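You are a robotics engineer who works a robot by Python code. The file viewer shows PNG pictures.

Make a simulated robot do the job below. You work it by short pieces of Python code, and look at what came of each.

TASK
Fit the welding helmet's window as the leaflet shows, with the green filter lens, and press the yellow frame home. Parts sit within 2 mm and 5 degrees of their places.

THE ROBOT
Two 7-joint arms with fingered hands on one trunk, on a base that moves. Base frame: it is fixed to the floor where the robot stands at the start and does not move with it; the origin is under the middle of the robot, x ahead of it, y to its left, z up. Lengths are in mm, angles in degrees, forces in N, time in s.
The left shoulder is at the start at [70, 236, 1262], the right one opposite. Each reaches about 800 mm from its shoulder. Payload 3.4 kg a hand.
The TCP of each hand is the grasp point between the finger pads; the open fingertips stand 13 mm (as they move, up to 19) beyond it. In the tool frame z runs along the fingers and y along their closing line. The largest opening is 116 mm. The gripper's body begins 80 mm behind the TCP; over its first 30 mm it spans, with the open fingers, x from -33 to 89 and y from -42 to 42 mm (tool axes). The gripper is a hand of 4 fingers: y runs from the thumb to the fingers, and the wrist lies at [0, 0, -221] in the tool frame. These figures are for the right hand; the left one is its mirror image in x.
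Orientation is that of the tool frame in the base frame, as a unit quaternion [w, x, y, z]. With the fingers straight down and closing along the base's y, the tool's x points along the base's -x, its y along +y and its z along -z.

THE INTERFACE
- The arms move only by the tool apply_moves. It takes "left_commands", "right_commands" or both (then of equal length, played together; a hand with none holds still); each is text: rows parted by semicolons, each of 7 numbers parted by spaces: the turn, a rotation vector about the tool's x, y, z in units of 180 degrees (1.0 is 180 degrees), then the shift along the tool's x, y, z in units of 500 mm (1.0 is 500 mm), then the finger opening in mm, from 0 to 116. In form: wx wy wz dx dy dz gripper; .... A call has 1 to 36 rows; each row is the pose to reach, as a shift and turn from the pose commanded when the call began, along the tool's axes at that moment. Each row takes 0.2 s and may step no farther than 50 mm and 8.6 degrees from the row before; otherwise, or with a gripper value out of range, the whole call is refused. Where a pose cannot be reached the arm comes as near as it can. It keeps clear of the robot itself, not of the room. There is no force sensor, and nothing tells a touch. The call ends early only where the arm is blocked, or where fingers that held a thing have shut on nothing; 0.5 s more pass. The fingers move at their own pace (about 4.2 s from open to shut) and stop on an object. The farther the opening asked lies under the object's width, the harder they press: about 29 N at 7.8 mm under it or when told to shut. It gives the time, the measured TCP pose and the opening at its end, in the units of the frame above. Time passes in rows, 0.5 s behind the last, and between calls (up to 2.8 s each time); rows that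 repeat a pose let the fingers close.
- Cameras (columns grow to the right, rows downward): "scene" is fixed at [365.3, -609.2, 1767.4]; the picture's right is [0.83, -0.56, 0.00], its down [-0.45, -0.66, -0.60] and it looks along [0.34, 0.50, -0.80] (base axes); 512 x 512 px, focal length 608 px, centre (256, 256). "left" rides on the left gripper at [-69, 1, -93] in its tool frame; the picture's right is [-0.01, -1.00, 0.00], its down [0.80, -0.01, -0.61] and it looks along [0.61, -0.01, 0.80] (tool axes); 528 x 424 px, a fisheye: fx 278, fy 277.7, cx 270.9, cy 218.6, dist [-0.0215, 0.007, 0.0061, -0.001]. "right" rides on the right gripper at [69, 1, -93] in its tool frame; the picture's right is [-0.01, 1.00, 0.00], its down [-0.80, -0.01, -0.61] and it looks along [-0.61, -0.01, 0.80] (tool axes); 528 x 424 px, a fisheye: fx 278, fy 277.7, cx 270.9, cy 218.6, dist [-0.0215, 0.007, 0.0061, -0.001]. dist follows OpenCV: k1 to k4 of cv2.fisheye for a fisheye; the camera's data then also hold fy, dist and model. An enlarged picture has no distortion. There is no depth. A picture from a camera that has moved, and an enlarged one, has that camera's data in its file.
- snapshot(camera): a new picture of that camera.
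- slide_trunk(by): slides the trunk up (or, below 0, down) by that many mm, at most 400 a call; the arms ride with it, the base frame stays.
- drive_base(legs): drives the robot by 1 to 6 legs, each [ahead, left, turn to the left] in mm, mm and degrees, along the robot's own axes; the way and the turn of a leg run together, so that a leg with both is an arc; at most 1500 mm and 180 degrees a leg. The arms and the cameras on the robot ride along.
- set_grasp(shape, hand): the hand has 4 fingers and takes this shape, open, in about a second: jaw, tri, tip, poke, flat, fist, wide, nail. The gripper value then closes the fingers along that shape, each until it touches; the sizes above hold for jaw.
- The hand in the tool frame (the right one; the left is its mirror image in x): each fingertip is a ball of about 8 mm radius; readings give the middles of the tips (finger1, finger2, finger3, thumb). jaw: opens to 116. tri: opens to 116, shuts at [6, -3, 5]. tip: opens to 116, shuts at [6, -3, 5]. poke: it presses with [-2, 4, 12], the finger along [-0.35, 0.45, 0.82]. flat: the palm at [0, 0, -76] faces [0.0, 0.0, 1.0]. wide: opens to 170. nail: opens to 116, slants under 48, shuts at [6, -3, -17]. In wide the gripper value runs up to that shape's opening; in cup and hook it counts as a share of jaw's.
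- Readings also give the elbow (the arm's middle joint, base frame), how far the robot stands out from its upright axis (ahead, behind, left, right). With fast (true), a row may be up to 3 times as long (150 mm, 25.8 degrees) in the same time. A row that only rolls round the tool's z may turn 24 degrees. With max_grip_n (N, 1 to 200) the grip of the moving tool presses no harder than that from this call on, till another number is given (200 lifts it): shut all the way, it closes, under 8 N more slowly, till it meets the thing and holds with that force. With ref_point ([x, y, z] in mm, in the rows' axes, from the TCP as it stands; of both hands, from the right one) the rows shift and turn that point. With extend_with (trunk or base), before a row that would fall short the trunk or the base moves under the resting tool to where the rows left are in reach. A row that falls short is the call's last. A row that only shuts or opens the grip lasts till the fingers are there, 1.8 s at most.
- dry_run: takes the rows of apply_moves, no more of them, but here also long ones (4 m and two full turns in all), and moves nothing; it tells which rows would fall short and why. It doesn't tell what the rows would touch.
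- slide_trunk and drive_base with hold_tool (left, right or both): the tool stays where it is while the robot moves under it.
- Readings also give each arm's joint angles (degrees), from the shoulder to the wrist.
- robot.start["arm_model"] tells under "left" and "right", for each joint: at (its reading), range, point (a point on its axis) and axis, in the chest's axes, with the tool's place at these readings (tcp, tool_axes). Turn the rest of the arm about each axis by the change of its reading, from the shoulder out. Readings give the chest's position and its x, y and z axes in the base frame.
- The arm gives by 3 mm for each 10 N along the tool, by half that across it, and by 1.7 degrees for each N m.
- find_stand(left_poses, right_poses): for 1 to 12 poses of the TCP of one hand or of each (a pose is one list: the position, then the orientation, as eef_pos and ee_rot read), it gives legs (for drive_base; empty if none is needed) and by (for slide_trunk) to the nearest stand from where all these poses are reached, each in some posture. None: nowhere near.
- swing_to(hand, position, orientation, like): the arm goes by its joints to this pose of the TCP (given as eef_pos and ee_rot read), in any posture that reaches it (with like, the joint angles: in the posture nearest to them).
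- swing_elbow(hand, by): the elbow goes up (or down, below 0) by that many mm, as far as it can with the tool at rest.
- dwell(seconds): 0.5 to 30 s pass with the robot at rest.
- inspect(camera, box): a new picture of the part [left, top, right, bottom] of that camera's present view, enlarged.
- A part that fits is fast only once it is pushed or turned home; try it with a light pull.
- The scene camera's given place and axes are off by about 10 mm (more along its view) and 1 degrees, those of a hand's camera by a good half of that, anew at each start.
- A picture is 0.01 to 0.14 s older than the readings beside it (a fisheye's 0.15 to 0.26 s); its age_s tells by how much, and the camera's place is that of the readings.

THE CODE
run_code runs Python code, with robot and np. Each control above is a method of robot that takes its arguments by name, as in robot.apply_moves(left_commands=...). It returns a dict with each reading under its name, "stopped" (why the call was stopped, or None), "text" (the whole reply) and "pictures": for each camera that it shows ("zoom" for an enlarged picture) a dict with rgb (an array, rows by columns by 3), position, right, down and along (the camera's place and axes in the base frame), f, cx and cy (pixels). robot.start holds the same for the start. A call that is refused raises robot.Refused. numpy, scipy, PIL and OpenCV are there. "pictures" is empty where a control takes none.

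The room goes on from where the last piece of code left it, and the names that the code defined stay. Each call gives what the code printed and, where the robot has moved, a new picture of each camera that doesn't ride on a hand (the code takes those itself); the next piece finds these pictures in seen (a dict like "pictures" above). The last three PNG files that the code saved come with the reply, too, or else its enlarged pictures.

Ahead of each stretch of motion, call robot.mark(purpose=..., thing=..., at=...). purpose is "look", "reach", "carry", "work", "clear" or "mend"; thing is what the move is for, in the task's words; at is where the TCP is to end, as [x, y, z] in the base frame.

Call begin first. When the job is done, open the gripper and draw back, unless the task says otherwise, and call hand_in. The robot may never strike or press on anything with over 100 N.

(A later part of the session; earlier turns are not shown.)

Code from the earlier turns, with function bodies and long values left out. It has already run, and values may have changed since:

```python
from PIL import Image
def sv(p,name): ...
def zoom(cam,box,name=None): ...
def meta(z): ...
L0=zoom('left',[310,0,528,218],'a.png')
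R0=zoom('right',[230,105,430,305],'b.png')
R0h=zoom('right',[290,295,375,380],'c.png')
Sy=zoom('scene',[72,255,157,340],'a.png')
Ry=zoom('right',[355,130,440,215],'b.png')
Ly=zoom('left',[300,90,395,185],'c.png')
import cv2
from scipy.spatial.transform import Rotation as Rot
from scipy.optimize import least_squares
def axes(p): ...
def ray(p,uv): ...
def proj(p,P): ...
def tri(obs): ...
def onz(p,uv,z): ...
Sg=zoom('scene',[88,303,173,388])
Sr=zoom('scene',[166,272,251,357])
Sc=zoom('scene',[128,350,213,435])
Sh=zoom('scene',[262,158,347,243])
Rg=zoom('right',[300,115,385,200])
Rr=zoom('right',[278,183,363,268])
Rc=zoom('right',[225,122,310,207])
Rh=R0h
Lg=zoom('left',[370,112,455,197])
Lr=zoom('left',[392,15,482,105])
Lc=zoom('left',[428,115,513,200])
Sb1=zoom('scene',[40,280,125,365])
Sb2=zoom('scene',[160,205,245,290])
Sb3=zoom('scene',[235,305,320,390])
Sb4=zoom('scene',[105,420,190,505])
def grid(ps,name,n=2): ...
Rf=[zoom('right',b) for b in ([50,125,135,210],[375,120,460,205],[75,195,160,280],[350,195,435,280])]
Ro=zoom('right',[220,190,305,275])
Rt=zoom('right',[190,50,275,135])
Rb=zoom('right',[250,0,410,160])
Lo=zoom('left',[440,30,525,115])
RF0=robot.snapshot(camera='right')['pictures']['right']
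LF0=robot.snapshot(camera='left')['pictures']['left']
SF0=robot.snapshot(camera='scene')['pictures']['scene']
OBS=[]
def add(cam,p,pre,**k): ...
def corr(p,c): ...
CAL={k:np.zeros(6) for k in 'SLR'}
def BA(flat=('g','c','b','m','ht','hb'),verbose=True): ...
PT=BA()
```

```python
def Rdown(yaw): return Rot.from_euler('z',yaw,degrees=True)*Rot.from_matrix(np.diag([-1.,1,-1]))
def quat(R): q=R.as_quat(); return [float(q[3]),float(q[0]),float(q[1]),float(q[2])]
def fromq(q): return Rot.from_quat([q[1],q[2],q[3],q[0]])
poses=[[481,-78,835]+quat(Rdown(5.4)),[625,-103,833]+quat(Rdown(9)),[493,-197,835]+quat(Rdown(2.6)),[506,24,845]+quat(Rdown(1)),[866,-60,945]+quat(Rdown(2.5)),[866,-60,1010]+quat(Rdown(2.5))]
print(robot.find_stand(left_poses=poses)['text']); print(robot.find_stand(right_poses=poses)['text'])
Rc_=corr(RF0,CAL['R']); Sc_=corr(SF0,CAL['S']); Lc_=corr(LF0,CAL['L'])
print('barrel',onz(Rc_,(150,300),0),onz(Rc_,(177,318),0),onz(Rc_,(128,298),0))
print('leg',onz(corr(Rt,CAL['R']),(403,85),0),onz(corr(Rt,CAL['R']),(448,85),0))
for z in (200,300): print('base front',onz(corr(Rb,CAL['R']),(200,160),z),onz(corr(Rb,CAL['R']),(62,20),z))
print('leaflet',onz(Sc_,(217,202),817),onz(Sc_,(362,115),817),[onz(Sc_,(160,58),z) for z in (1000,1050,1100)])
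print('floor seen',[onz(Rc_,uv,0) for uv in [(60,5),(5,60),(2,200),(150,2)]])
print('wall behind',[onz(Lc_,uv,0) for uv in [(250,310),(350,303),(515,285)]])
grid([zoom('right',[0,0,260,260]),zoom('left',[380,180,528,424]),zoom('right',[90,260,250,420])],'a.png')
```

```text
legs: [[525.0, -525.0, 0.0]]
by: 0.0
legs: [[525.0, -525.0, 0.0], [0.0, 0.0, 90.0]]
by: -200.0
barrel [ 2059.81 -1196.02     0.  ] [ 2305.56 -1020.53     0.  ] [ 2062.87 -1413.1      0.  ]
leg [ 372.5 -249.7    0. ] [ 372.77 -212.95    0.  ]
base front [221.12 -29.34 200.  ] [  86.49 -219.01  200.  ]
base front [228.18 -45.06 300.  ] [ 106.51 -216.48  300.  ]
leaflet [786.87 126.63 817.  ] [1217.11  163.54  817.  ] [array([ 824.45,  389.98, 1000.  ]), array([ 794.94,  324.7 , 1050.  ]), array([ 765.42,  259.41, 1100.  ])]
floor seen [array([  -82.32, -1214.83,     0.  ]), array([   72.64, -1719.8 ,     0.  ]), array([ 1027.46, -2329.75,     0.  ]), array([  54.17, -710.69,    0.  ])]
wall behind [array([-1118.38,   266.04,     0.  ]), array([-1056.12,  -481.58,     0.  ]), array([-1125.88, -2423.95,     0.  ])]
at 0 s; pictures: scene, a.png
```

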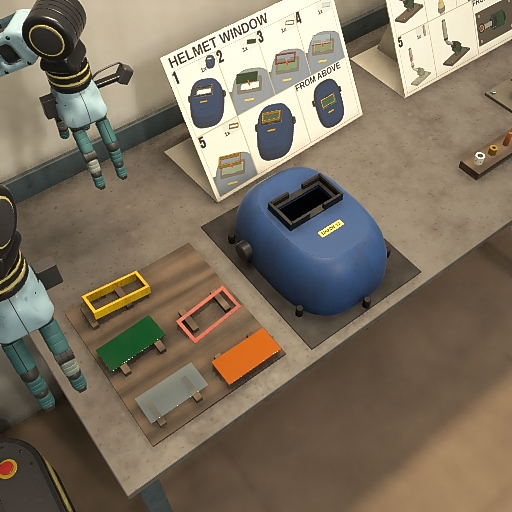

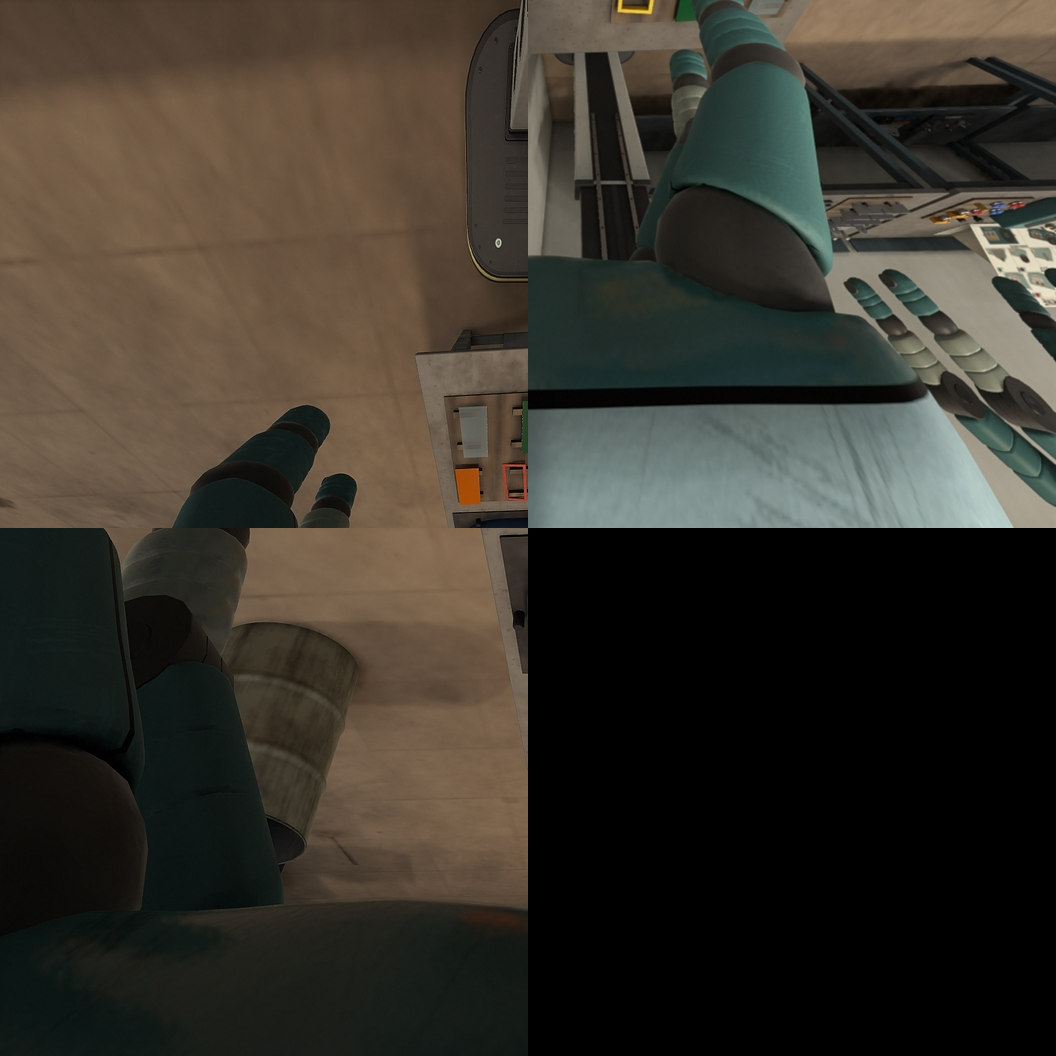

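```python
AM=robot.start['arm_model']['left']
at=np.array(AM['at']);rng=np.array(AM['range']);pts=np.array(AM['point']);axs=np.array(AM['axis'])
def fk(q):
    R=np.eye(3);t=np.zeros(3);out=[]
    for i in range(7):
        out.append(R@pts[i]+t)
        Ri=Rot.from_rotvec(axs[i]*np.radians(q[i]-at[i])).as_matrix()
        t=t+R@(pts[i]-Ri@pts[i]);R=R@Ri
    return R@np.array(AM['tcp'])+t,R@np.array(AM['tool_axes']).T,out
def ik(p,R,q0):
    mid=rng.mean(1);half=(rng[:,1]-rng[:,0])/2
    def f(q):
        a,b,_=fk(q); return np.r_[a-p,200*Rot.from_matrix(b@R.T).as_rotvec(),1.0*((q-mid)/half)**3,0.002*(q-q0)]
    s=least_squares(f,np.clip(q0,rng[:,0]+1,rng[:,1]-1),bounds=(rng[:,0],rng[:,1]),max_nfev=60)
    return s.x,np.linalg.norm(s.fun[:6])
for st in [(850,-520,90),(880,-500,90),(760,-560,60),(600,-560,0)]:
    print(st); Rb_=Rot.from_euler('z',st[2],degrees=True).as_matrix(); o=np.array([st[0],st[1],1261.])
    for ps in poses:
        q,e=ik(Rb_.T@(np.array(ps[:3])-o),Rb_.T@fromq(ps[3:]).as_matrix(),at-[0,0,0,0,0,0,st[2]])
        print('  ',ps[:3],q.round(0),round(e,2),(Rb_@fk(q)[2][3]+o).round(0))
```

```text
(850, -520, 90)
   [481, -78, 835] [ 37.  62. -58.  90.  67. -74.  30.] 0.0 [ 383. -351. 1150.]
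   [625, -103, 833] [ 50.  52. -79. 102.  62. -75.  60.] 0.01 [ 414. -304. 1144.]
   [493, -197, 835] [ 23.  82. -60. 117.  64. -62.  42.] 0.0 [ 346. -416. 1209.]
   [506, 24, 845] [ 47.  38. -50.  61.  57. -83.  14.] 0.01 [ 461. -273. 1120.]
   [866, -60, 945] [ 79.  11. -93.  81.  80. -83.  73.] 0.01 [ 591. -185. 1207.]
   [866, -60, 1010] [ 90.  11. -95.  84.  90. -85.  75.] 0.01 [ 587. -180. 1258.]
(880, -500, 90)
   [481, -78, 835] [ 37.  69. -62.  92.  71. -70.  28.] 0.0 [ 398. -348. 1171.]
   [625, -103, 833] [ 47.  59. -77. 107.  62. -74.  59.] 0.0 [ 423. -309. 1154.]
   [493, -197, 835] [ 18.  89. -59. 118.  67. -56.  39.] 0.0 [ 370. -410. 1237.]
   [506, 24, 845] [ 43.  44. -46.  66.  58. -83.  13.] 0.0 [ 470. -274. 1119.]
   [866, -60, 945] [ 76.  18. -90.  91.  76. -86.  76.] 0.06 [ 584. -173. 1195.]
   [866, -60, 1010] [ 91.  19. -96.  94.  90. -84.  78.] 0.02 [ 582. -165. 1263.]
(760, -560, 60)
   [481, -78, 835] [ 19.  99. -66. 109.  82. -43.  51.] 0.0 [ 354. -242. 1280.]
   [625, -103, 833] [ 24.  80. -60. 117.  63. -64.  80.] 0.0 [ 381. -214. 1199.]
   [493, -197, 835] [ 12. 108. -76. 131.  53. -33.  79.] 0.01 [ 353. -255. 1321.]
   [506, 24, 845] [ 26.  81. -54.  87.  83. -62.  35.] 0.0 [ 379. -213. 1211.]
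   [866, -60, 945] [ 77.  39. -89.  94.  79. -83.  87.] 0.03 [ 569. -115. 1209.]
   [866, -60, 1010] [ 81.  40. -83.  96.  83. -91.  88.] 0.05 [ 566. -112. 1228.]
(600, -560, 0)
   [481, -78, 835] [ -17.  103. -111.  112.   99.   39.   78.] 0.01 [ 667.  -51. 1297.]
   [625, -103, 833] [  41.  125. -126.  128.   39.  -16.  132.] 0.01 [ 564.  -85. 1353.]
   [493, -197, 835] [  37.  123. -147.  134.  -19.  -19.  172.] 33.61 [ 565.  -85. 1355.]
   [506, 24, 845] [ -22.  106. -104.   96.   74.   36.  107.] 0.0 [ 677.  -52. 1307.]
   [866, -60, 945] [ 44. 115. -76. 119.  93. -57.  98.] 0.0 [ 609.  -63. 1330.]
   [866, -60, 1010] [ -46.   53.   58.  122.   71. -107.   92.] 0.01 [ 574.  -89. 1150.]
at 0 s; pictures: none, as the robot has not moved
```

```python
robot.mark(purpose='reach',thing='green filter lens',at=[481,-78,836])
ST=robot.set_grasp(shape='tip',hand='left'); print(ST['text'])
def snap(c): return robot.snapshot(camera=c)['pictures'][c]
LF1=snap('left'); Sf=zoom('scene',[60,110,145,195]); ST1=ST
grid([LF1,Sf],'a.png')
```

```text
t: 0.9
left_eef_pos: [560.9, 121.8, 1081.2]
left_ee_rot: [-0.001, 0.0, 1.0, 0.001]
left_finger_gap: 115.8
left_shape: tip
left_fingertips: [[-19.0, 66.6, 5.1], [18.8, 66.0, 3.8], [19.8, -66.7, 5.5], [-18.9, -65.9, 5.0]]
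left_joint angles: [70.0, 15.2, -47.6, 71.2, 56.7, -115.5, 130.8]
left_elbow: [328.3, 289.2, 1186.9]
right_eef_pos: [360.0, -200.1, 1145.9]
right_ee_rot: [-0.001, 0.0, 1.0, 0.001]
right_finger_gap: 115.8
right_shape: jaw
right_fingertips: [[19.0, 65.9, 5.4], [-19.1, 66.0, 5.1], [-18.6, -65.8, 5.1], [18.9, -65.8, 5.9]]
right_joint angles: [-15.2, 139.5, 30.2, 127.5, -46.7, 67.8, 139.0]
right_elbow: [152.5, -403.6, 1465.5]
trunk travel left (down, up): [-768.0, 172.0]
robot x, y, heading: [2.3, -0.9, -0.0]
stands out: [657.0, 263.0, 364.0, 477.0]
chest position: [2.8, -0.3, 1261.2]
chest axes: [[1.0, 0.0, -0.0027], [0.0, 1.0, 0.0005], [0.0027, -0.0005, 1.0]]
at 1 s; pictures: scene, a.png
```

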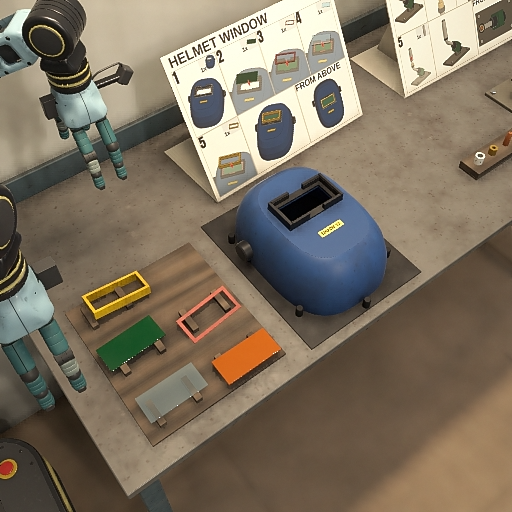

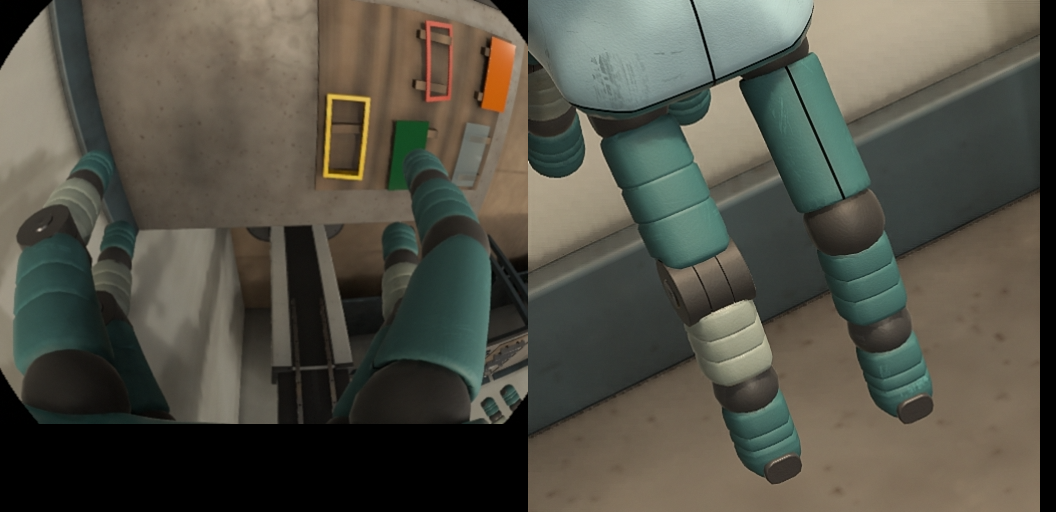

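```python
robot.mark(purpose='reach',thing='green filter lens',at=[738,40,1081])
D=np.array([830,0.]); a=(D[0]+D[1])*np.pi/4; l=(D[1]-D[0])*np.pi/4
ST=robot.drive_base(legs=[[30,-520,0],[float(a),float(l),90]]); print(ST['text'])
LF2=snap('left'); RF2=snap('right'); ST2=ST
grid([LF2,RF2],'a.png')
```

```text
t: 9.2
left_eef_pos: [738.8, 34.0, 1080.7]
left_ee_rot: [0.003, 0.71, -0.704, 0.001]
left_finger_gap: 115.8
left_shape: tip
left_fingertips: [[-19.0, 66.6, 5.1], [18.8, 66.0, 3.8], [19.8, -66.7, 5.5], [-18.9, -65.9, 5.0]]
left_joint angles: [70.0, 15.2, -47.6, 71.1, 56.7, -115.5, 130.7]
left_elbow: [578.0, -198.3, 1186.9]
right_eef_pos: [1063.3, -163.8, 1145.4]
right_ee_rot: [0.001, 0.71, -0.704, -0.001]
right_finger_gap: 115.8
right_shape: jaw
right_fingertips: [[19.0, 65.9, 5.4], [-19.1, 66.0, 5.1], [-18.6, -65.8, 5.1], [18.9, -65.8, 5.9]]
right_joint angles: [-15.3, 139.5, 30.3, 127.4, -46.6, 67.8, 138.9]
right_elbow: [1268.3, -369.6, 1465.3]
trunk travel left (down, up): [-768.0, 172.0]
robot x, y, heading: [865.8, -524.9, 90.2]
stands out: [658.0, 263.0, 364.0, 477.0]
chest position: [868.4, -522.1, 1262.0]
chest axes: [[-0.009, 1.0, -0.0033], [-1.0, -0.009, 0.0007], [0.0007, 0.0033, 1.0]]
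cut short: leg 2
at 9 s; pictures: scene, a.png
```

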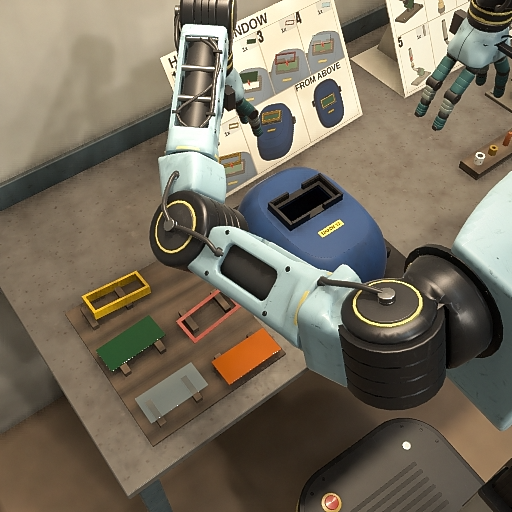

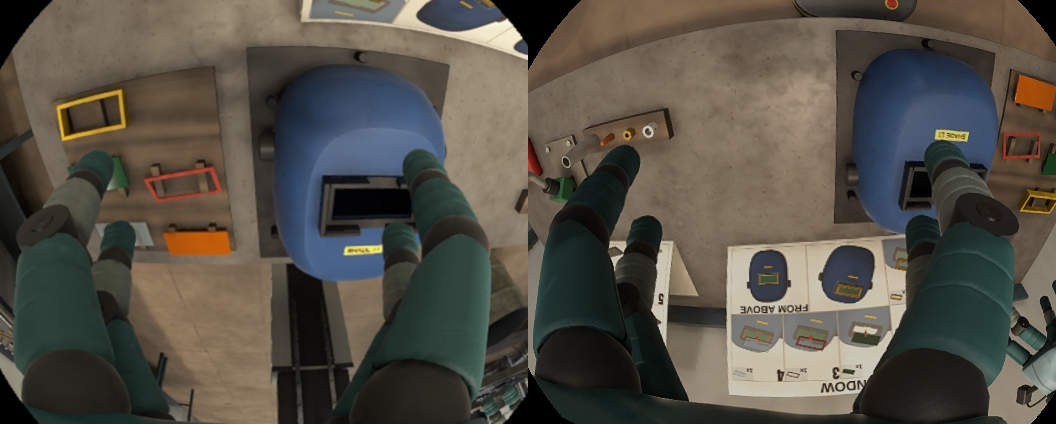

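```python
print(ST['stopped'])
Sh2=zoom('scene',[262,158,347,243]); Sg2=zoom('scene',[88,303,173,388])
for a_,b_ in ((Sh,Sh2),(Sg,Sg2)): print(cv2.phaseCorrelate(a_['rgb'].mean(2).astype(np.float32),b_['rgb'].mean(2).astype(np.float32)))
L2y=zoom('left',[45,65,140,160]); L2r=zoom('left',[135,150,255,270]); L2h=zoom('left',[310,150,420,260]); L2m=zoom('left',[190,20,280,110])
grid([L2y,L2r,L2h,L2m],'a.png')
R2p=zoom('right',[440,45,528,133]); R2r=zoom('right',[440,125,528,213]); R2h=zoom('right',[360,125,460,225]); R2m=zoom('right',[280,10,500,230])
grid([R2p,R2r,R2h,R2m],'b.png')
grid([zoom('right',[205,238,365,318])],'c.png',1)
```

```text
None
((0.016921674120254693, -0.00013796938588939156), 0.9132209646049887)
((-0.043327249553669844, 0.006981877643227108), 0.9120976504636928)
at 9 s; pictures: a.png, b.png, c.png
```

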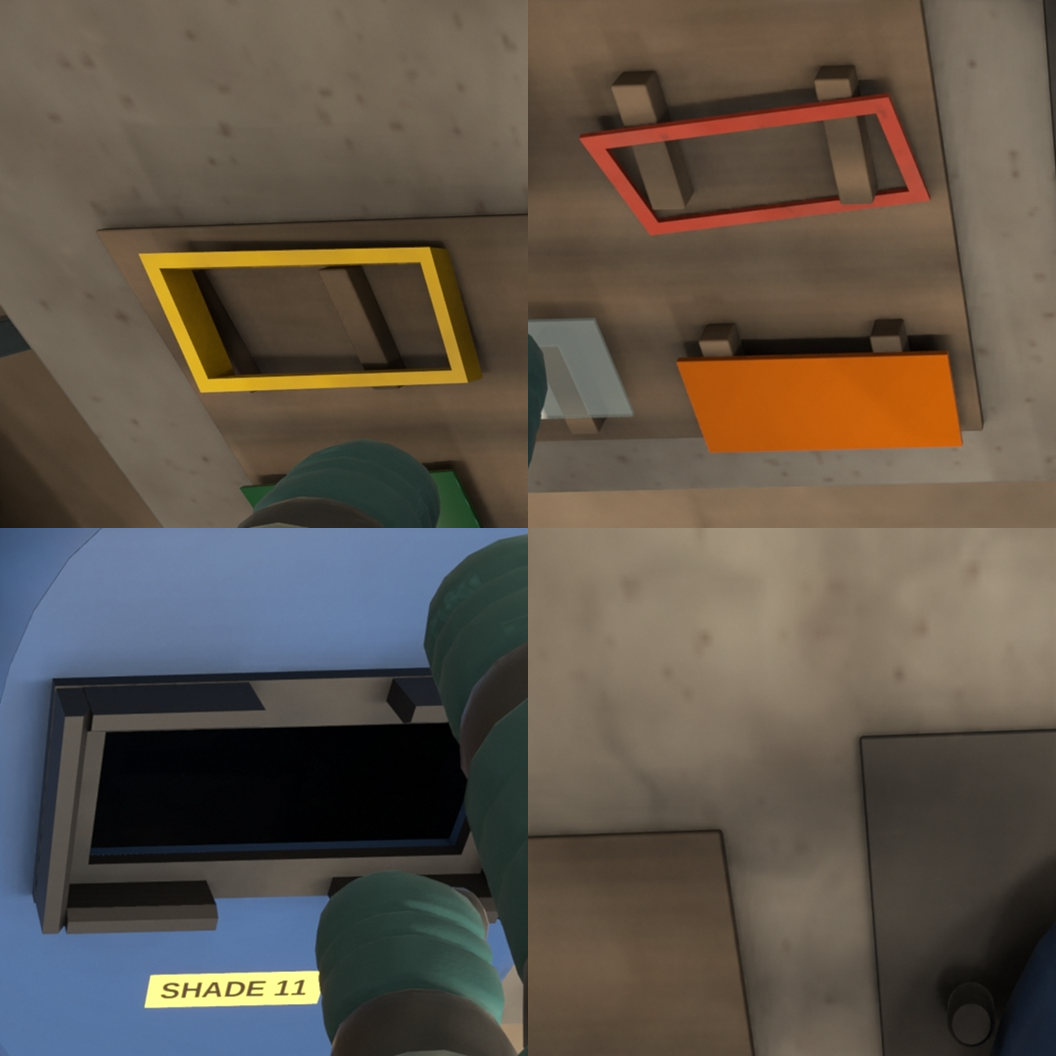

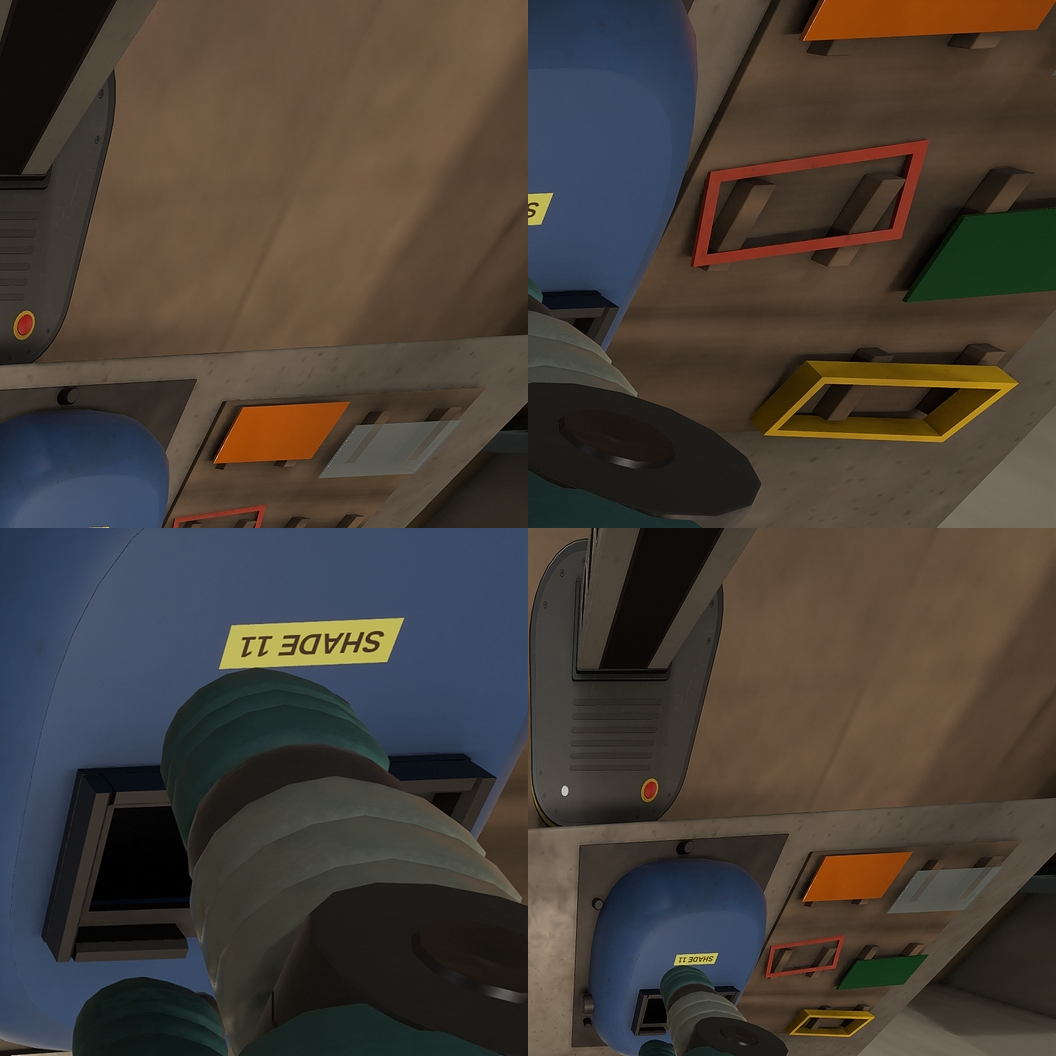

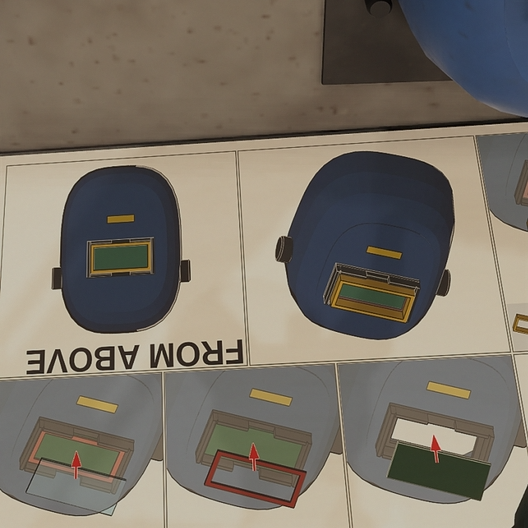

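```python
add('L',L2y,'y',mp=(139,254),pp=(430,246),pm=(468,382),mm=(201,392)); add('L',L2y,'b',mp=(98,231)); add('L',L2y,'g',mp=(240,488))
add('L',L2r,'r',mp=(52,137),pp=(361,96),pm=(401,200),mm=(123,235)); add('L',L2r,'o',pp=(420,354),pm=(433,446)); add('L',L2r,'b',pm=(454,429)); add('L',L2r,'c',pp=(66,320),pm=(105,416))
add('L',L2h,'ht',mp=(65,188),mm=(43,405)); add('L',L2h,'hb',mp=(53,151)); add('L',L2m,'b',pp=(192,303)); add('L',L2m,'m',mp=(333,210))
add('R',R2r,'r',pm=(182,173),mm=(400,140),mp=(374,238),pp=(166,267)); add('R',R2r,'y',pm=(295,376),mm=(491,383),mp=(416,442),pp=(237,434)); add('R',R2r,'g',pp=(379,302),pm=(435,216))
add('R',R2p,'o',pm=(242,407),pp=(215,463)); add('R',R2p,'m',mm=(197,379)); add('R',R2p,'b',pm=(225,402)); add('R',R2p,'c',pp=(320,477),mm=(459,420),mp=(415,474))
add('R',R2h,'ht',pm=(96,265),pp=(56,434),mm=(496,250))
def cur(): return np.array(ST['left_eef_pos'],float),fromq(ST['left_ee_rot'])
GAP=116.
def plan(way,gap=None,vmax=40.,wmax=7.,nmin=2,blend=25.,hold=0,gfrac=1.0):
    p0,R0_=cur(); P=[p0]+[np.array(w[0],float) for w in way]; Rs=[R0_]+[w[1] for w in way]
    V=np.array([np.r_[p,np.degrees((R0_.inv()*R).as_rotvec())] for p,R in zip(P,Rs)])
    pl=[V[0]]
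    for i in range(1,len(V)-1):
        la=np.linalg.norm((V[i]-V[i-1])[:3]); lb=np.linalg.norm((V[i+1]-V[i])[:3])
        A=V[i]+(V[i-1]-V[i])*min(.5,blend/max(la,1e-6)); B=V[i]+(V[i+1]-V[i])*min(.5,blend/max(lb,1e-6))
        for t in np.linspace(0,1,9): pl.append((1-t)**2*A+2*t*(1-t)*V[i]+t*t*B)
    pl=np.array(pl+[V[-1]]); d=np.diff(pl,axis=0)
    s=np.r_[0,np.cumsum(np.maximum(np.linalg.norm(d[:,:3],axis=1)/vmax,np.linalg.norm(d[:,3:],axis=1)/wmax)+1e-9)]
    n=max(nmin,int(np.ceil(s[-1]*1.34))); t=np.arange(1,n+1)/n; k=.25
    u=np.where(t<k,t*t/(2*k),np.where(t>1-k,1-k-(1-t)**2/(2*k),t-k/2))/(1-k)
    g1=GAP if gap is None else gap; rows=[]
    for ti,ui in list(zip(t,u))+[(1,1)]*hold:
        v=np.array([np.interp(ui*s[-1],s,pl[:,j]) for j in range(6)])
        rows.append(' '.join('%.6f'%x for x in np.r_[v[3:]/180,R0_.inv().apply(v[:3]-p0)/500])+' %.1f'%g1)
    return ';'.join(rows),g1
def show():
    p,R=cur(); e=(R*Rdown(0).inv()).as_euler('xyz',degrees=True)
    print('t',ST['t'],'stop',ST['stopped'],'pos',p,'rpy',e,'gap',ST['left_finger_gap'],ST['left_fingertips'],ST['left_joint angles'])
    extra=[l for l in ST['text'].split('\n') if not l.startswith(('t:','left_','right_','trunk','robot','stands','chest'))]
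    if extra: print(extra)
def move(way,gap=None,kw={},**k):
    global ST,GAP
    rows,g=plan(way,gap,**k); ST=robot.apply_moves(left_commands=rows,**kw); GAP=g; show()
PT=BA()
way=[([470,-76,925],Rdown(5.4))]
print(robot.dry_run(left_commands=plan(way,72)[0])['text'])
```

```text
rms 0.9305390160342798 {'S': array([-0.54, -0.04,  0.27, 12.8 ,  0.03, -6.21]), 'L': array([0.23, 0.1 , 0.19, 5.55, 6.94, 6.22]), 'R': array([ 0.15, -0.08, -0.16,  6.83,  0.46,  0.86])} [0.15 0.19 0.22 4.84 3.99 7.14 0.1  0.17 0.21 0.74 2.25 2.96 0.07 0.17 0.21 3.66 3.22 3.29]
bmm [ 422.24 -256.55  823.82] [2.44 3.69 4.85]
bmp [408.31  47.32 823.91] [2.1  1.82 4.85]
bpm [ 691.01 -244.48  823.86] [1.93 3.04 4.84]
bpp [677.11  60.52 823.85] [0.57 0.86 4.85]
cmm [ 437.09 -228.36  839.14] [2.25 3.43 4.74]
cmp [ 434.99 -177.07  839.14] [2.13 3.09 4.74]
cpm [ 546.17 -223.68  839.18] [1.85 3.13 4.74]
cpp [ 543.96 -172.52  839.12] [1.67 2.77 4.74]
gmm [ 425.98 -112.29  840.59] [2.06 2.74 4.74]
gmp [420.66 -61.78 840.59] [2.02 2.37 4.74]
gpm [ 534.46 -102.18  840.48] [1.48 2.3  4.74]
gpp [529.53 -51.31 840.57] [1.37 1.98 4.74]
hbmm [801.5  -99.67 934.64] [1.71 1.92 4.33]
hbmp [798.42 -33.71 934.64] [1.39 1.45 4.33]
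htmm [801.   -99.68 952.15] [1.68 1.89 4.25]
htmp [798.63 -34.09 952.08] [1.39 1.47 4.25]
htpm [923.54 -94.61 952.24] [2.36 1.93 4.25]
htpp [920.78 -29.52 952.23] [2.15 1.57 4.25]
mmm [ 733.31 -262.62  822.43] [2.13 3.13 4.87]
mmp [717.64  82.38 822.39] [0.56 0.67 4.88]
opm [ 684.   -239.06  839.77] [1.88 3.   4.74]
opp [ 681.75 -187.6   839.36] [1.65 2.63 4.76]
rmm [ 570.4  -139.72  827.27] [1.48 2.48 4.81]
rmp [562.45 -90.47 841.06] [1.33 2.15 4.75]
rpm [ 678.75 -122.67  827.15] [1.33 2.16 4.82]
rpp [671.22 -73.18 840.27] [1.1  1.82 4.77]
tmm [ 355.11 -297.85  816.21] [2.82 4.14 4.9 ]
ymm [449.05  -7.53 862.36] [1.78 1.95 4.65]
ymp [446.59  43.51 853.27] [1.79 1.67 4.72]
ypm [557.91  -5.1  850.51] [1.12 1.57 4.71]
ypp [555.86  46.22 841.25] [1.06 1.3  4.8 ]
every row is in reach
left fingertips at the last pose, as now bent (base frame): [[484.0, -9.0, 920.0], [446.0, -13.0, 920.0], [459.0, -144.0, 920.0], [497.0, -141.0, 920.0]]
at 9 s; pictures: scene
```

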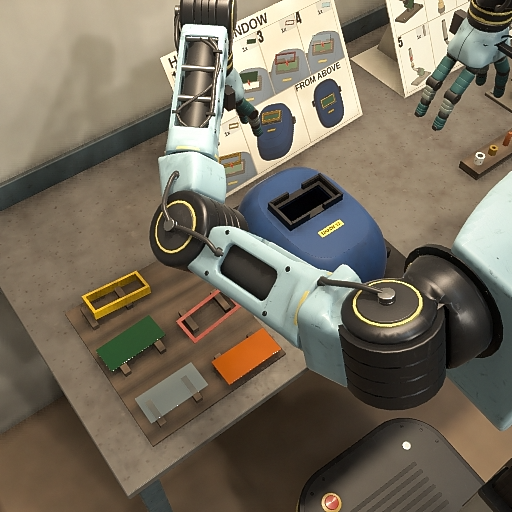

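```python
robot.mark(purpose='reach',thing='green filter lens',at=[468,-82,925])
move([([468,-82,925],Rdown(5.4))],72)
LF3=snap('left'); ST3=ST
grid([LF3,zoom('left',[140,40,400,300])],'a.png')
```

```text
t 13.1 stop None pos [468.7 -81.5 923.9] rpy [0.   0.   5.16] gap 72.2 [[-19.4, 43.2, 5.1], [19.5, 43.3, 5.3], [19.3, -44.3, 4.6], [-19.0, -44.3, 5.2]] [50.3, 72.1, -63.1, 97.5, 77.0, -80.3, 28.4]
["left joints allow a turn about the tool's z of: [200.0, -140.0]"]
at 13 s; pictures: scene, a.png
```

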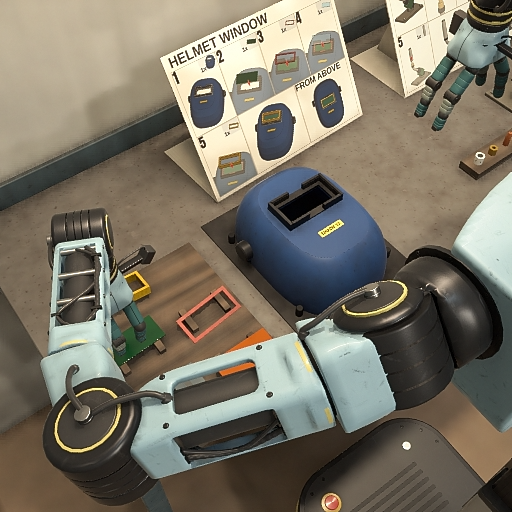

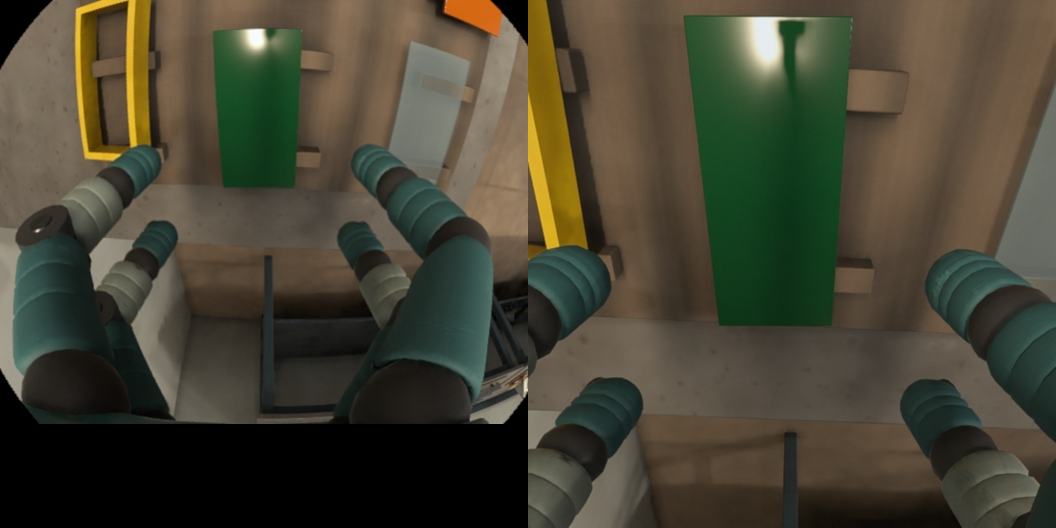

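```python
CN={'L':'left','R':'right','S':'scene'}
def spots(cam,names,name='a.png',half=44,crop=100,n=5,extra={}):
    full=snap(CN[cam]); q=corr(full,CAL[cam]); H,W=full['rgb'].shape[:2]; out=[];tiles=[]
    for nm in names:
        X=extra.get(nm,PT.get(nm)); 
        if (X-q['position'])@q['along']<=5: continue
        u,v=proj(q,X)[0]
        if not(3<u<W-3 and 3<v<H-3): continue
        x0=int(np.clip(u-half,0,W-2*half)); y0=int(np.clip(v-half,0,H-2*half))
        z=zoom(CN[cam],[x0,y0,x0+2*half,y0+2*half]); uv=proj(corr(z,CAL[cam]),X)[0]
        M=np.array([[2,0,crop-2*uv[0]],[0,2,crop-2*uv[1]]])
        t=cv2.warpAffine(z['rgb'],M,(2*crop,2*crop),flags=cv2.INTER_CUBIC)
        t=(255*(t/255.)**0.75).astype(np.uint8)
        for a_,b_ in (((-14,0),(-6,0)),((6,0),(14,0)),((0,-14),(0,-6)),((0,6),(0,14))): cv2.line(t,(crop+a_[0],crop+a_[1]),(crop+b_[0],crop+b_[1]),(255,0,255),1)
        cv2.putText(t,nm,(3,14),0,.5,(255,255,255),1); t[0]=255;t[:,0]=255
        out.append((nm,z,uv,len(tiles))); tiles.append(t)
    grid(tiles,name,n); return dict(cam=cam,l=out,crop=crop,n=n)
def pick(sp,**k):
    for nm,z,uv,i in sp['l']:
        if nm in k:
            c=sp['crop']; d=np.array(k[nm],float)-[(i%sp['n'])*2*c+c,(i//sp['n'])*2*c+c]
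            OBS.append((sp['cam'],z,nm,uv+d/2))
sp3=spots('L',sorted(PT))
```

```text
at 13 s; pictures: a.png
```

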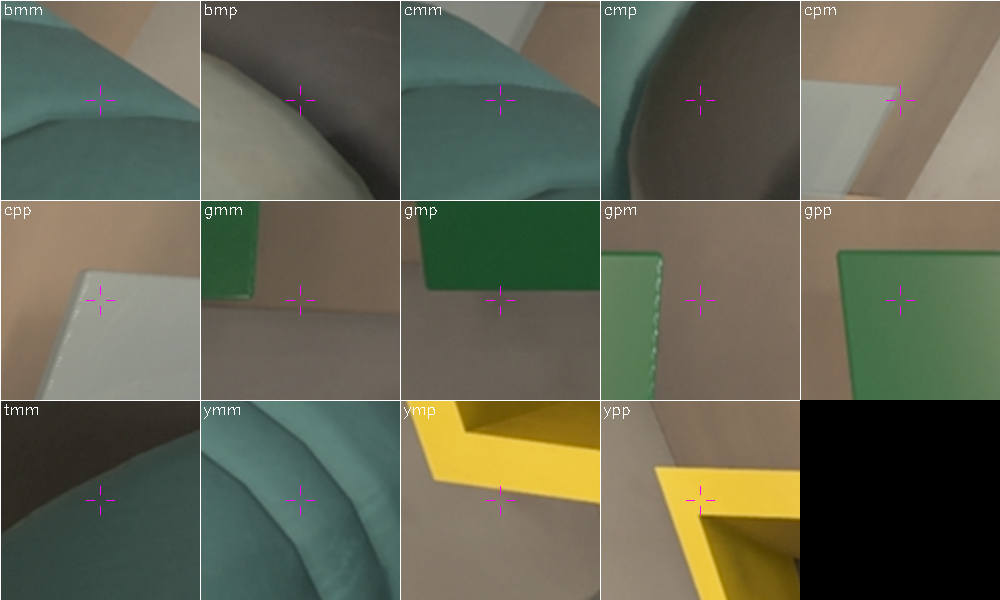

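```python
pick(sp3,cpm=(900,87),cpp=(84,271),gmm=(254,299),gmp=(426,290),gpm=(662,255),gpp=(838,254),ymp=(434,479),ypp=(655,467))
def stkey(o): return (o[0],)+tuple(np.round(o[1]['position'],0))
K0={stkey(('L',L0)),stkey(('R',R0))}
def xf(p,w,c):
    q=dict(p); R=Rot.from_rotvec(np.radians(w[:3]))
    q['position']=R.apply(np.array(p['position'])-c)+c+w[3:]
    for k in ('right','down','along'): q[k]=R.apply(np.array(p[k]))
    return q
TIPOBS=[]
def BA(flat=('g','c','b','m','ht','hb'),verbose=True):
    names=sorted({o[2] for o in OBS}); names=[n for n in names if sum(o[2]==n for o in OBS)>1]
    X0=np.array([PT[n] if n in PT else tri([(corr(o[1],CAL[o[0]]),o[3]) for o in OBS if o[2]==n])[0] for n in names])
    ix={n:i for i,n in enumerate(names)}; ob=[o for o in OBS if o[2] in ix]
    sts={}
    for o in ob: sts.setdefault(stkey(o),[]).append(o)
    ks=list(sts); n0=21+6*len(ks)
    dat=[(k,l[0][1],np.array([ix[o[2]] for o in l]),np.array([(o[3]-[o[1]['cx'],o[1]['cy']])/o[1]['f'] for o in l]),np.array([o[1]['f'] for o in l])) for k,l in sts.items()]
    def f(v):
        C={k:v[6*i:6*i+6] for i,k in enumerate('SLR')}; X=v[n0:].reshape(-1,3); r=[]; b=v[18:21]
        for j,(k,p,ii,nuv,ff) in enumerate(dat):
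            q=corr(p,C[k[0]]); w=v[21+6*j:27+6*j]; q=xf(q,w,q['position'])
            if k in K0: q=xf(q,np.array([0,0,b[2],b[0],b[1],0]),np.array([600.,-100,0]))
            c=(X[ii]-q['position'])@axes(q).T
            r+=[((c[:,:2]/c[:,2:]-nuv)*ff[:,None]/1.2).ravel(),w[:3]/.1,w[3:]/.4]
        for k,s in (('S',(.7,8)),('L',(.5,6)),('R',(.5,6))): r+= [C[k][:3]/s[0],C[k][3:]/s[1]]
        r.append(b/[6,6,.5])
        for p,Xw,uv,sd in TIPOBS: r.append((proj(corr(p,C['L']),Xw)[0]-uv)/sd)
        for g in flat:
            z=np.array([X[ix[n],2] for n in names if n[:-2]==g]); r.append((z-z.mean())/0.15)
        return np.concatenate(r)
    s=least_squares(f,np.concatenate([CAL[k] for k in 'SLR']+[np.zeros(n0-18),X0.ravel()]),x_scale='jac')
    for i,k in enumerate('SLR'): CAL[k]=s.x[6*i:6*i+6]
    X=s.x[n0:].reshape(-1,3); sd=np.sqrt(np.diag(np.linalg.inv(s.jac.T@s.jac)))
    print('rms',np.sqrt(np.mean(s.fun**2)),'max',np.abs(s.fun).max(),CAL,'sdL',sd[6:12],'base',s.x[18:21])
    global STW; STW={k:s.x[21+6*j:27+6*j] for j,k in enumerate(ks)}
    if verbose:
        for k in ks: print(k[0],np.array(k[1:]),STW[k])
    P_=dict(zip(names,X))
    for g in ('g','r','c','y','ht','b'):
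        P=[P_[g+k] for k in ('mm','pm','pp','mp')]
        u=(P[1]-P[0]+P[2]-P[3])/2; v=(P[3]-P[0]+P[2]-P[1])/2
        print(g,np.mean(P,0),np.array([np.linalg.norm(u),np.linalg.norm(v)]),'yaw,slopes',np.degrees([np.arctan2(u[1],u[0]),np.arcsin(u[2]/np.linalg.norm(u)),np.arcsin(v[2]/np.linalg.norm(v))]),'sd',sd[n0+3*ix[g+'mm']:][:3])
    return P_
PT=BA()
def tipsw(S=None):
    S=S or ST; return fromq(S['left_ee_rot']).apply(np.array(S['left_fingertips'],float))+S['left_eef_pos']
def ballpts(q,X,r=8):
    d=X-q['position']; D=np.linalg.norm(d); d/=D; a=np.cross(d,q['right']);a/=np.linalg.norm(a);b=np.cross(d,a)
    t=np.linspace(0,2*np.pi,48)[:,None]; return proj(q,X-d*r*r/D+r*np.sqrt(1-r*r/D/D)*(np.cos(t)*a+np.sin(t)*b))
def tipview(name='a.png',idx=(0,3,1,2),half=44):
    full=snap('left'); T=tipsw(); zs=[];ims=[]
    for i in idx:
        u,v=proj(corr(full,CAL['L']),T[i])[0].astype(int); z=zoom('left',[int(u-half),int(v-half),int(u+half),int(v+half)]); im=z['rgb'].copy()
        for p in ballpts(corr(z,CAL['L']),T[i]): cv2.circle(im,tuple(int(round(x)) for x in p),1,(255,0,255),-1)
        zs.append((z,T[i]));ims.append(im)
    grid(ims,name); return zs
tv3=tipview()
```

```text
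rms 0.5691743991193888 max 2.2008738946405524 {'S': array([-0.38,  0.21,  0.23,  6.91, -1.08,  2.22]), 'L': array([0.28, 0.05, 0.25, 6.6 , 6.31, 6.53]), 'R': array([ 0.4 , -0.01, -0.12,  6.98,  5.56,  1.75])} sdL [0.1  0.17 0.21 0.94 2.47 3.13] base [ 1.08  1.45 -0.01]
S [ 365. -609. 1767.] [-0.01  0.   -0.01  0.02 -0.01 -0.  ]
R [ 291. -201. 1238.] [ 0.05 -0.    0.14 -0.02  0.26  0.06]
L [ 630.  122. 1174.] [-0.03 -0.07 -0.04  0.02 -0.26  0.02]
L [ 740.  103. 1173.] [-0.1   0.02 -0.1  -0.23 -0.04  0.07]
R [1064. -234. 1239.] [-0.02 -0.05 -0.14  0.23  0.04 -0.06]
L [ 536.  -75. 1016.] [ 0.   -0.05  0.13 -0.02 -0.01 -0.1 ]
g [480.73 -79.18 843.99] [108.45  51.01] yaw,slopes [ 5.4  -0.06 -0.02] sd [1.22 1.15 4.08]
r [ 622.39 -103.58  837.73] [108.78  51.3 ] yaw,slopes [ 8.96 -0.11 15.16] sd [1.25 1.12 4.11]
c [ 493.31 -196.78  842.79] [108.11  50.94] yaw,slopes [ 2.62 -0.03 -0.05] sd [1.63 1.46 4.07]
y [505.55  21.01 855.07] [108.69  51.45] yaw,slopes [  1.26  -5.94 -10.22] sd [0.86 0.87 4.07]
ht [861.04 -61.55 954.51] [122.54  64.62] yaw,slopes [ 2.54 -0.02  0.01] sd [1.4  1.46 3.97]
b [551.99 -95.67 827.81] [266.6  301.75] yaw,slopes [2.65 0.01 0.01] sd [1.76 1.56 4.11]
at 13 s; pictures: a.png
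```

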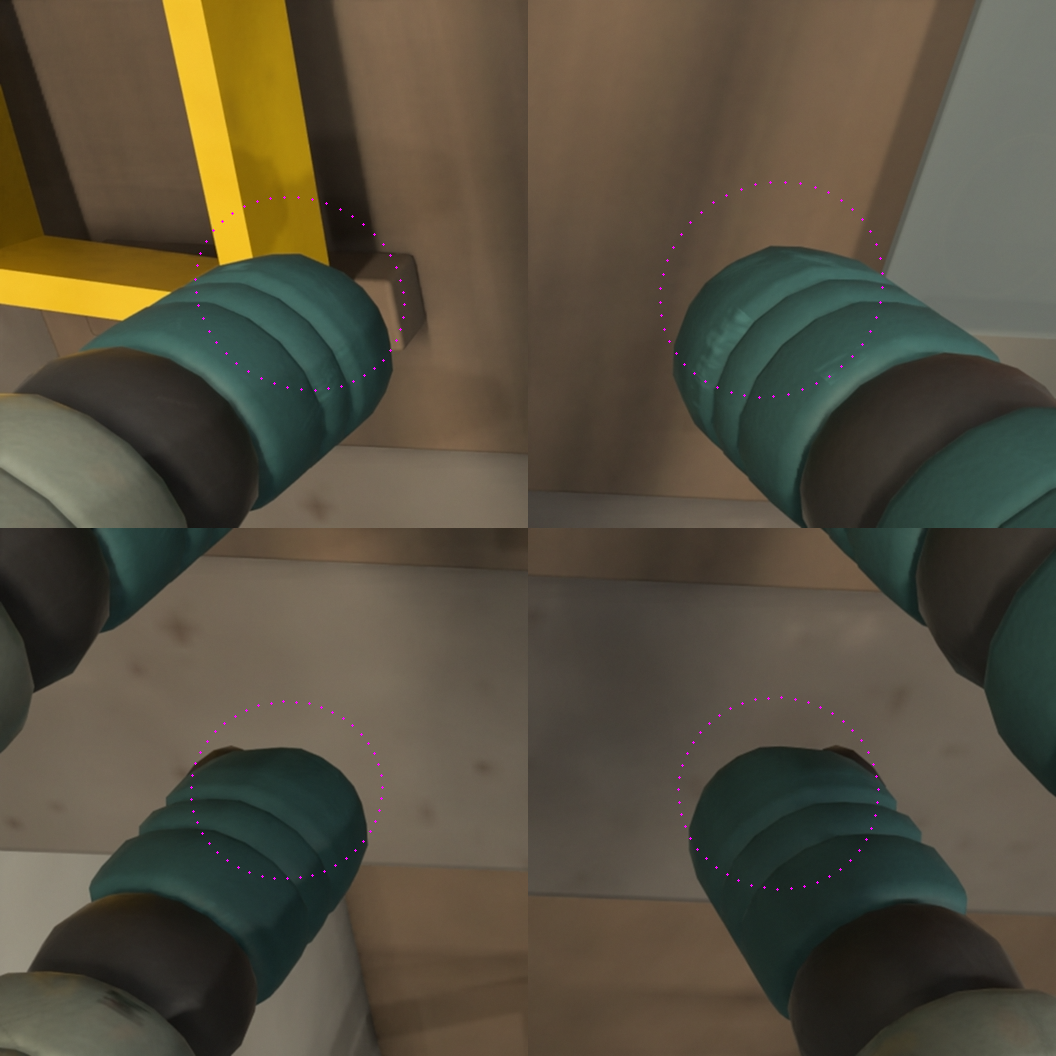

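```python
SIL=[]
for (z,X),l in zip(tv3,[[(290,254),(325,265),(358,286),(382,318),(392,358),(386,393)],[(245,246),(212,257),(176,283),(155,316),(145,353),(148,389)],[(298,221),(326,232),(350,253),(364,282),(367,312)],[(248,218),(216,224),(190,240),(170,264),(161,296),(163,324)]]):
    SIL.append((z,X,l))
def fs(v):
    r=[]
    for z,X,l in SIL:
        q=corr(z,np.r_[CAL['L'][:3],v[:3]])
        for uv in l:
            o,d=ray(q,uv); r.append(np.linalg.norm(np.cross(X-o,d))-v[3])
    return np.r_[r,(v[3]-8)*1.0]
s=least_squares(fs,np.r_[CAL['L'][3:],8]); print(s.x,s.fun)
TIPOBS=[]
for z,X,l in SIL:
    q=corr(z,np.r_[CAL['L'][:3],s.x[:3]]); D=np.linalg.norm(X-q['position'])
    g=least_squares(lambda c:[np.linalg.norm(np.cross(D*ray(q,c)[1],ray(q,uv)[1]))-8 for uv in l],proj(q,X)[0]); print(g.x,proj(q,X)[0],g.fun)
    TIPOBS.append((z,X,g.x,5.))
PT=BA()
```

```text
[6.71 2.33 6.63 7.21] [-0.04 -0.41 -0.47 -0.36  0.02  0.55 -0.08 -0.38 -0.54 -0.56 -0.25  0.22  0.5   0.21 -0.07 -0.32 -0.32  0.68  0.58  0.38  0.22 -0.08 -0.26 -0.79]
[290.99 351.65] [301.38 341.09] [ 0.09 -0.04 -0.01 -0.03 -0.02  0.07]
[253.4  353.41] [239.38 342.53] [ 0.04  0.    0.01 -0.07 -0.02  0.07]
[273.41 306.5 ] [286.75 305.7 ] [-0.04  0.02  0.04 -0.03 -0.01]
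[258.32 311.08] [247.26 312.15] [-0.18  0.03  0.09  0.14 -0.01 -0.16]
rms 0.6180901720845324 max 2.5083580262001193 {'S': array([-0.36,  0.03, -0.04, 10.25, -0.14,  8.91]), 'L': array([0.22, 0.27, 0.03, 6.17, 1.66, 8.73]), 'R': array([ 0.41,  0.18, -0.39,  5.73,  6.13,  8.05])} sdL [0.1  0.11 0.12 0.3  0.29 0.46] base [-0.5   2.27 -0.  ]
S [ 365. -609. 1767.] [-0.01  0.    0.    0.03 -0.   -0.02]
R [ 291. -201. 1238.] [ 0.06 -0.01  0.15  0.01  0.33  0.03]
L [ 630.  122. 1174.] [-0.02 -0.08 -0.04 -0.01 -0.32 -0.09]
L [ 740.  103. 1173.] [-0.1  -0.01 -0.06 -0.01 -0.18  0.1 ]
R [1064. -234. 1239.] [-0.03 -0.06 -0.14  0.3   0.04 -0.05]
L [ 536.  -75. 1016.] [ 0.03 -0.    0.15 -0.32  0.13  0.03]
g [482.45 -78.7  839.94] [108.3   50.92] yaw,slopes [ 5.73 -0.06 -0.03] sd [0.71 0.58 0.8 ]
r [ 623.98 -102.21  833.72] [108.59  51.21] yaw,slopes [ 9.3  -0.1  15.13] sd [0.59 0.59 0.88]
c [ 495.68 -196.01  838.8 ] [107.92  50.86] yaw,slopes [ 2.97 -0.03 -0.05] sd [0.85 0.74 0.83]
y [506.64  21.52 850.94] [108.51  51.37] yaw,slopes [  1.59  -5.94 -10.27] sd [0.59 0.53 0.83]
ht [861.88 -58.84 950.33] [122.32  64.53] yaw,slopes [ 2.86 -0.02  0.01] sd [0.57 0.78 0.69]
b [553.68 -94.72 823.81] [266.09 301.24] yaw,slopes [2.99 0.01 0.  ] sd [0.92 0.81 0.88]
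at 13 s; pictures: none, as the robot has not moved
```

```python
PIN=np.array([19.4,-0.4,5.0])
def Rt_(yaw,tilt=30,roll=0): return Rot.from_euler('z',yaw,degrees=True)*Rot.from_euler('x',roll,degrees=True)*Rdown(0)*Rot.from_euler('y',-tilt,degrees=True)
def W(P,R,pin=None): return (np.array(P,float)-R.apply(PIN if pin is None else pin),R)
way=[W([482.4,-78.7,868],Rt_(5.7))]
print(robot.dry_run(left_commands=plan(way)[0])['text'])
robot.mark(purpose='reach',thing='green filter lens',at=way[-1][0].tolist())
move(way,68)
print(tipsw())
LF4=snap('left'); sp4=spots('L',sorted(PT),'b.png'); grid([LF4,zoom('scene',[88,303,173,388])],'a.png')
```

```text
every row is in reach
left fingertips at the last pose, as now bent (base frame): [[512.0, -32.0, 888.0], [479.0, -36.0, 869.0], [488.0, -123.0, 869.0], [521.0, -120.0, 888.0]]
t 15.5 stop None pos [497.1 -78.6 882.3] rpy [  0.33 -30.09   5.85] gap 68.1 [[-19.1, 42.3, 4.3], [19.9, 41.9, 4.7], [19.0, -42.4, 5.6], [-19.4, -42.9, 5.6]] [38.5, 70.7, -58.0, 80.8, 109.3, -66.2, 1.0]
["left joints allow a turn about the tool's z of: [170.0, -170.0]"]
[[ 511.25  -34.6   888.37]
 [ 477.92  -38.42  868.46]
 [ 487.98 -122.12  867.72]
 [ 521.08 -119.23  886.97]]
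at 15 s; pictures: scene, b.png, a.png
```

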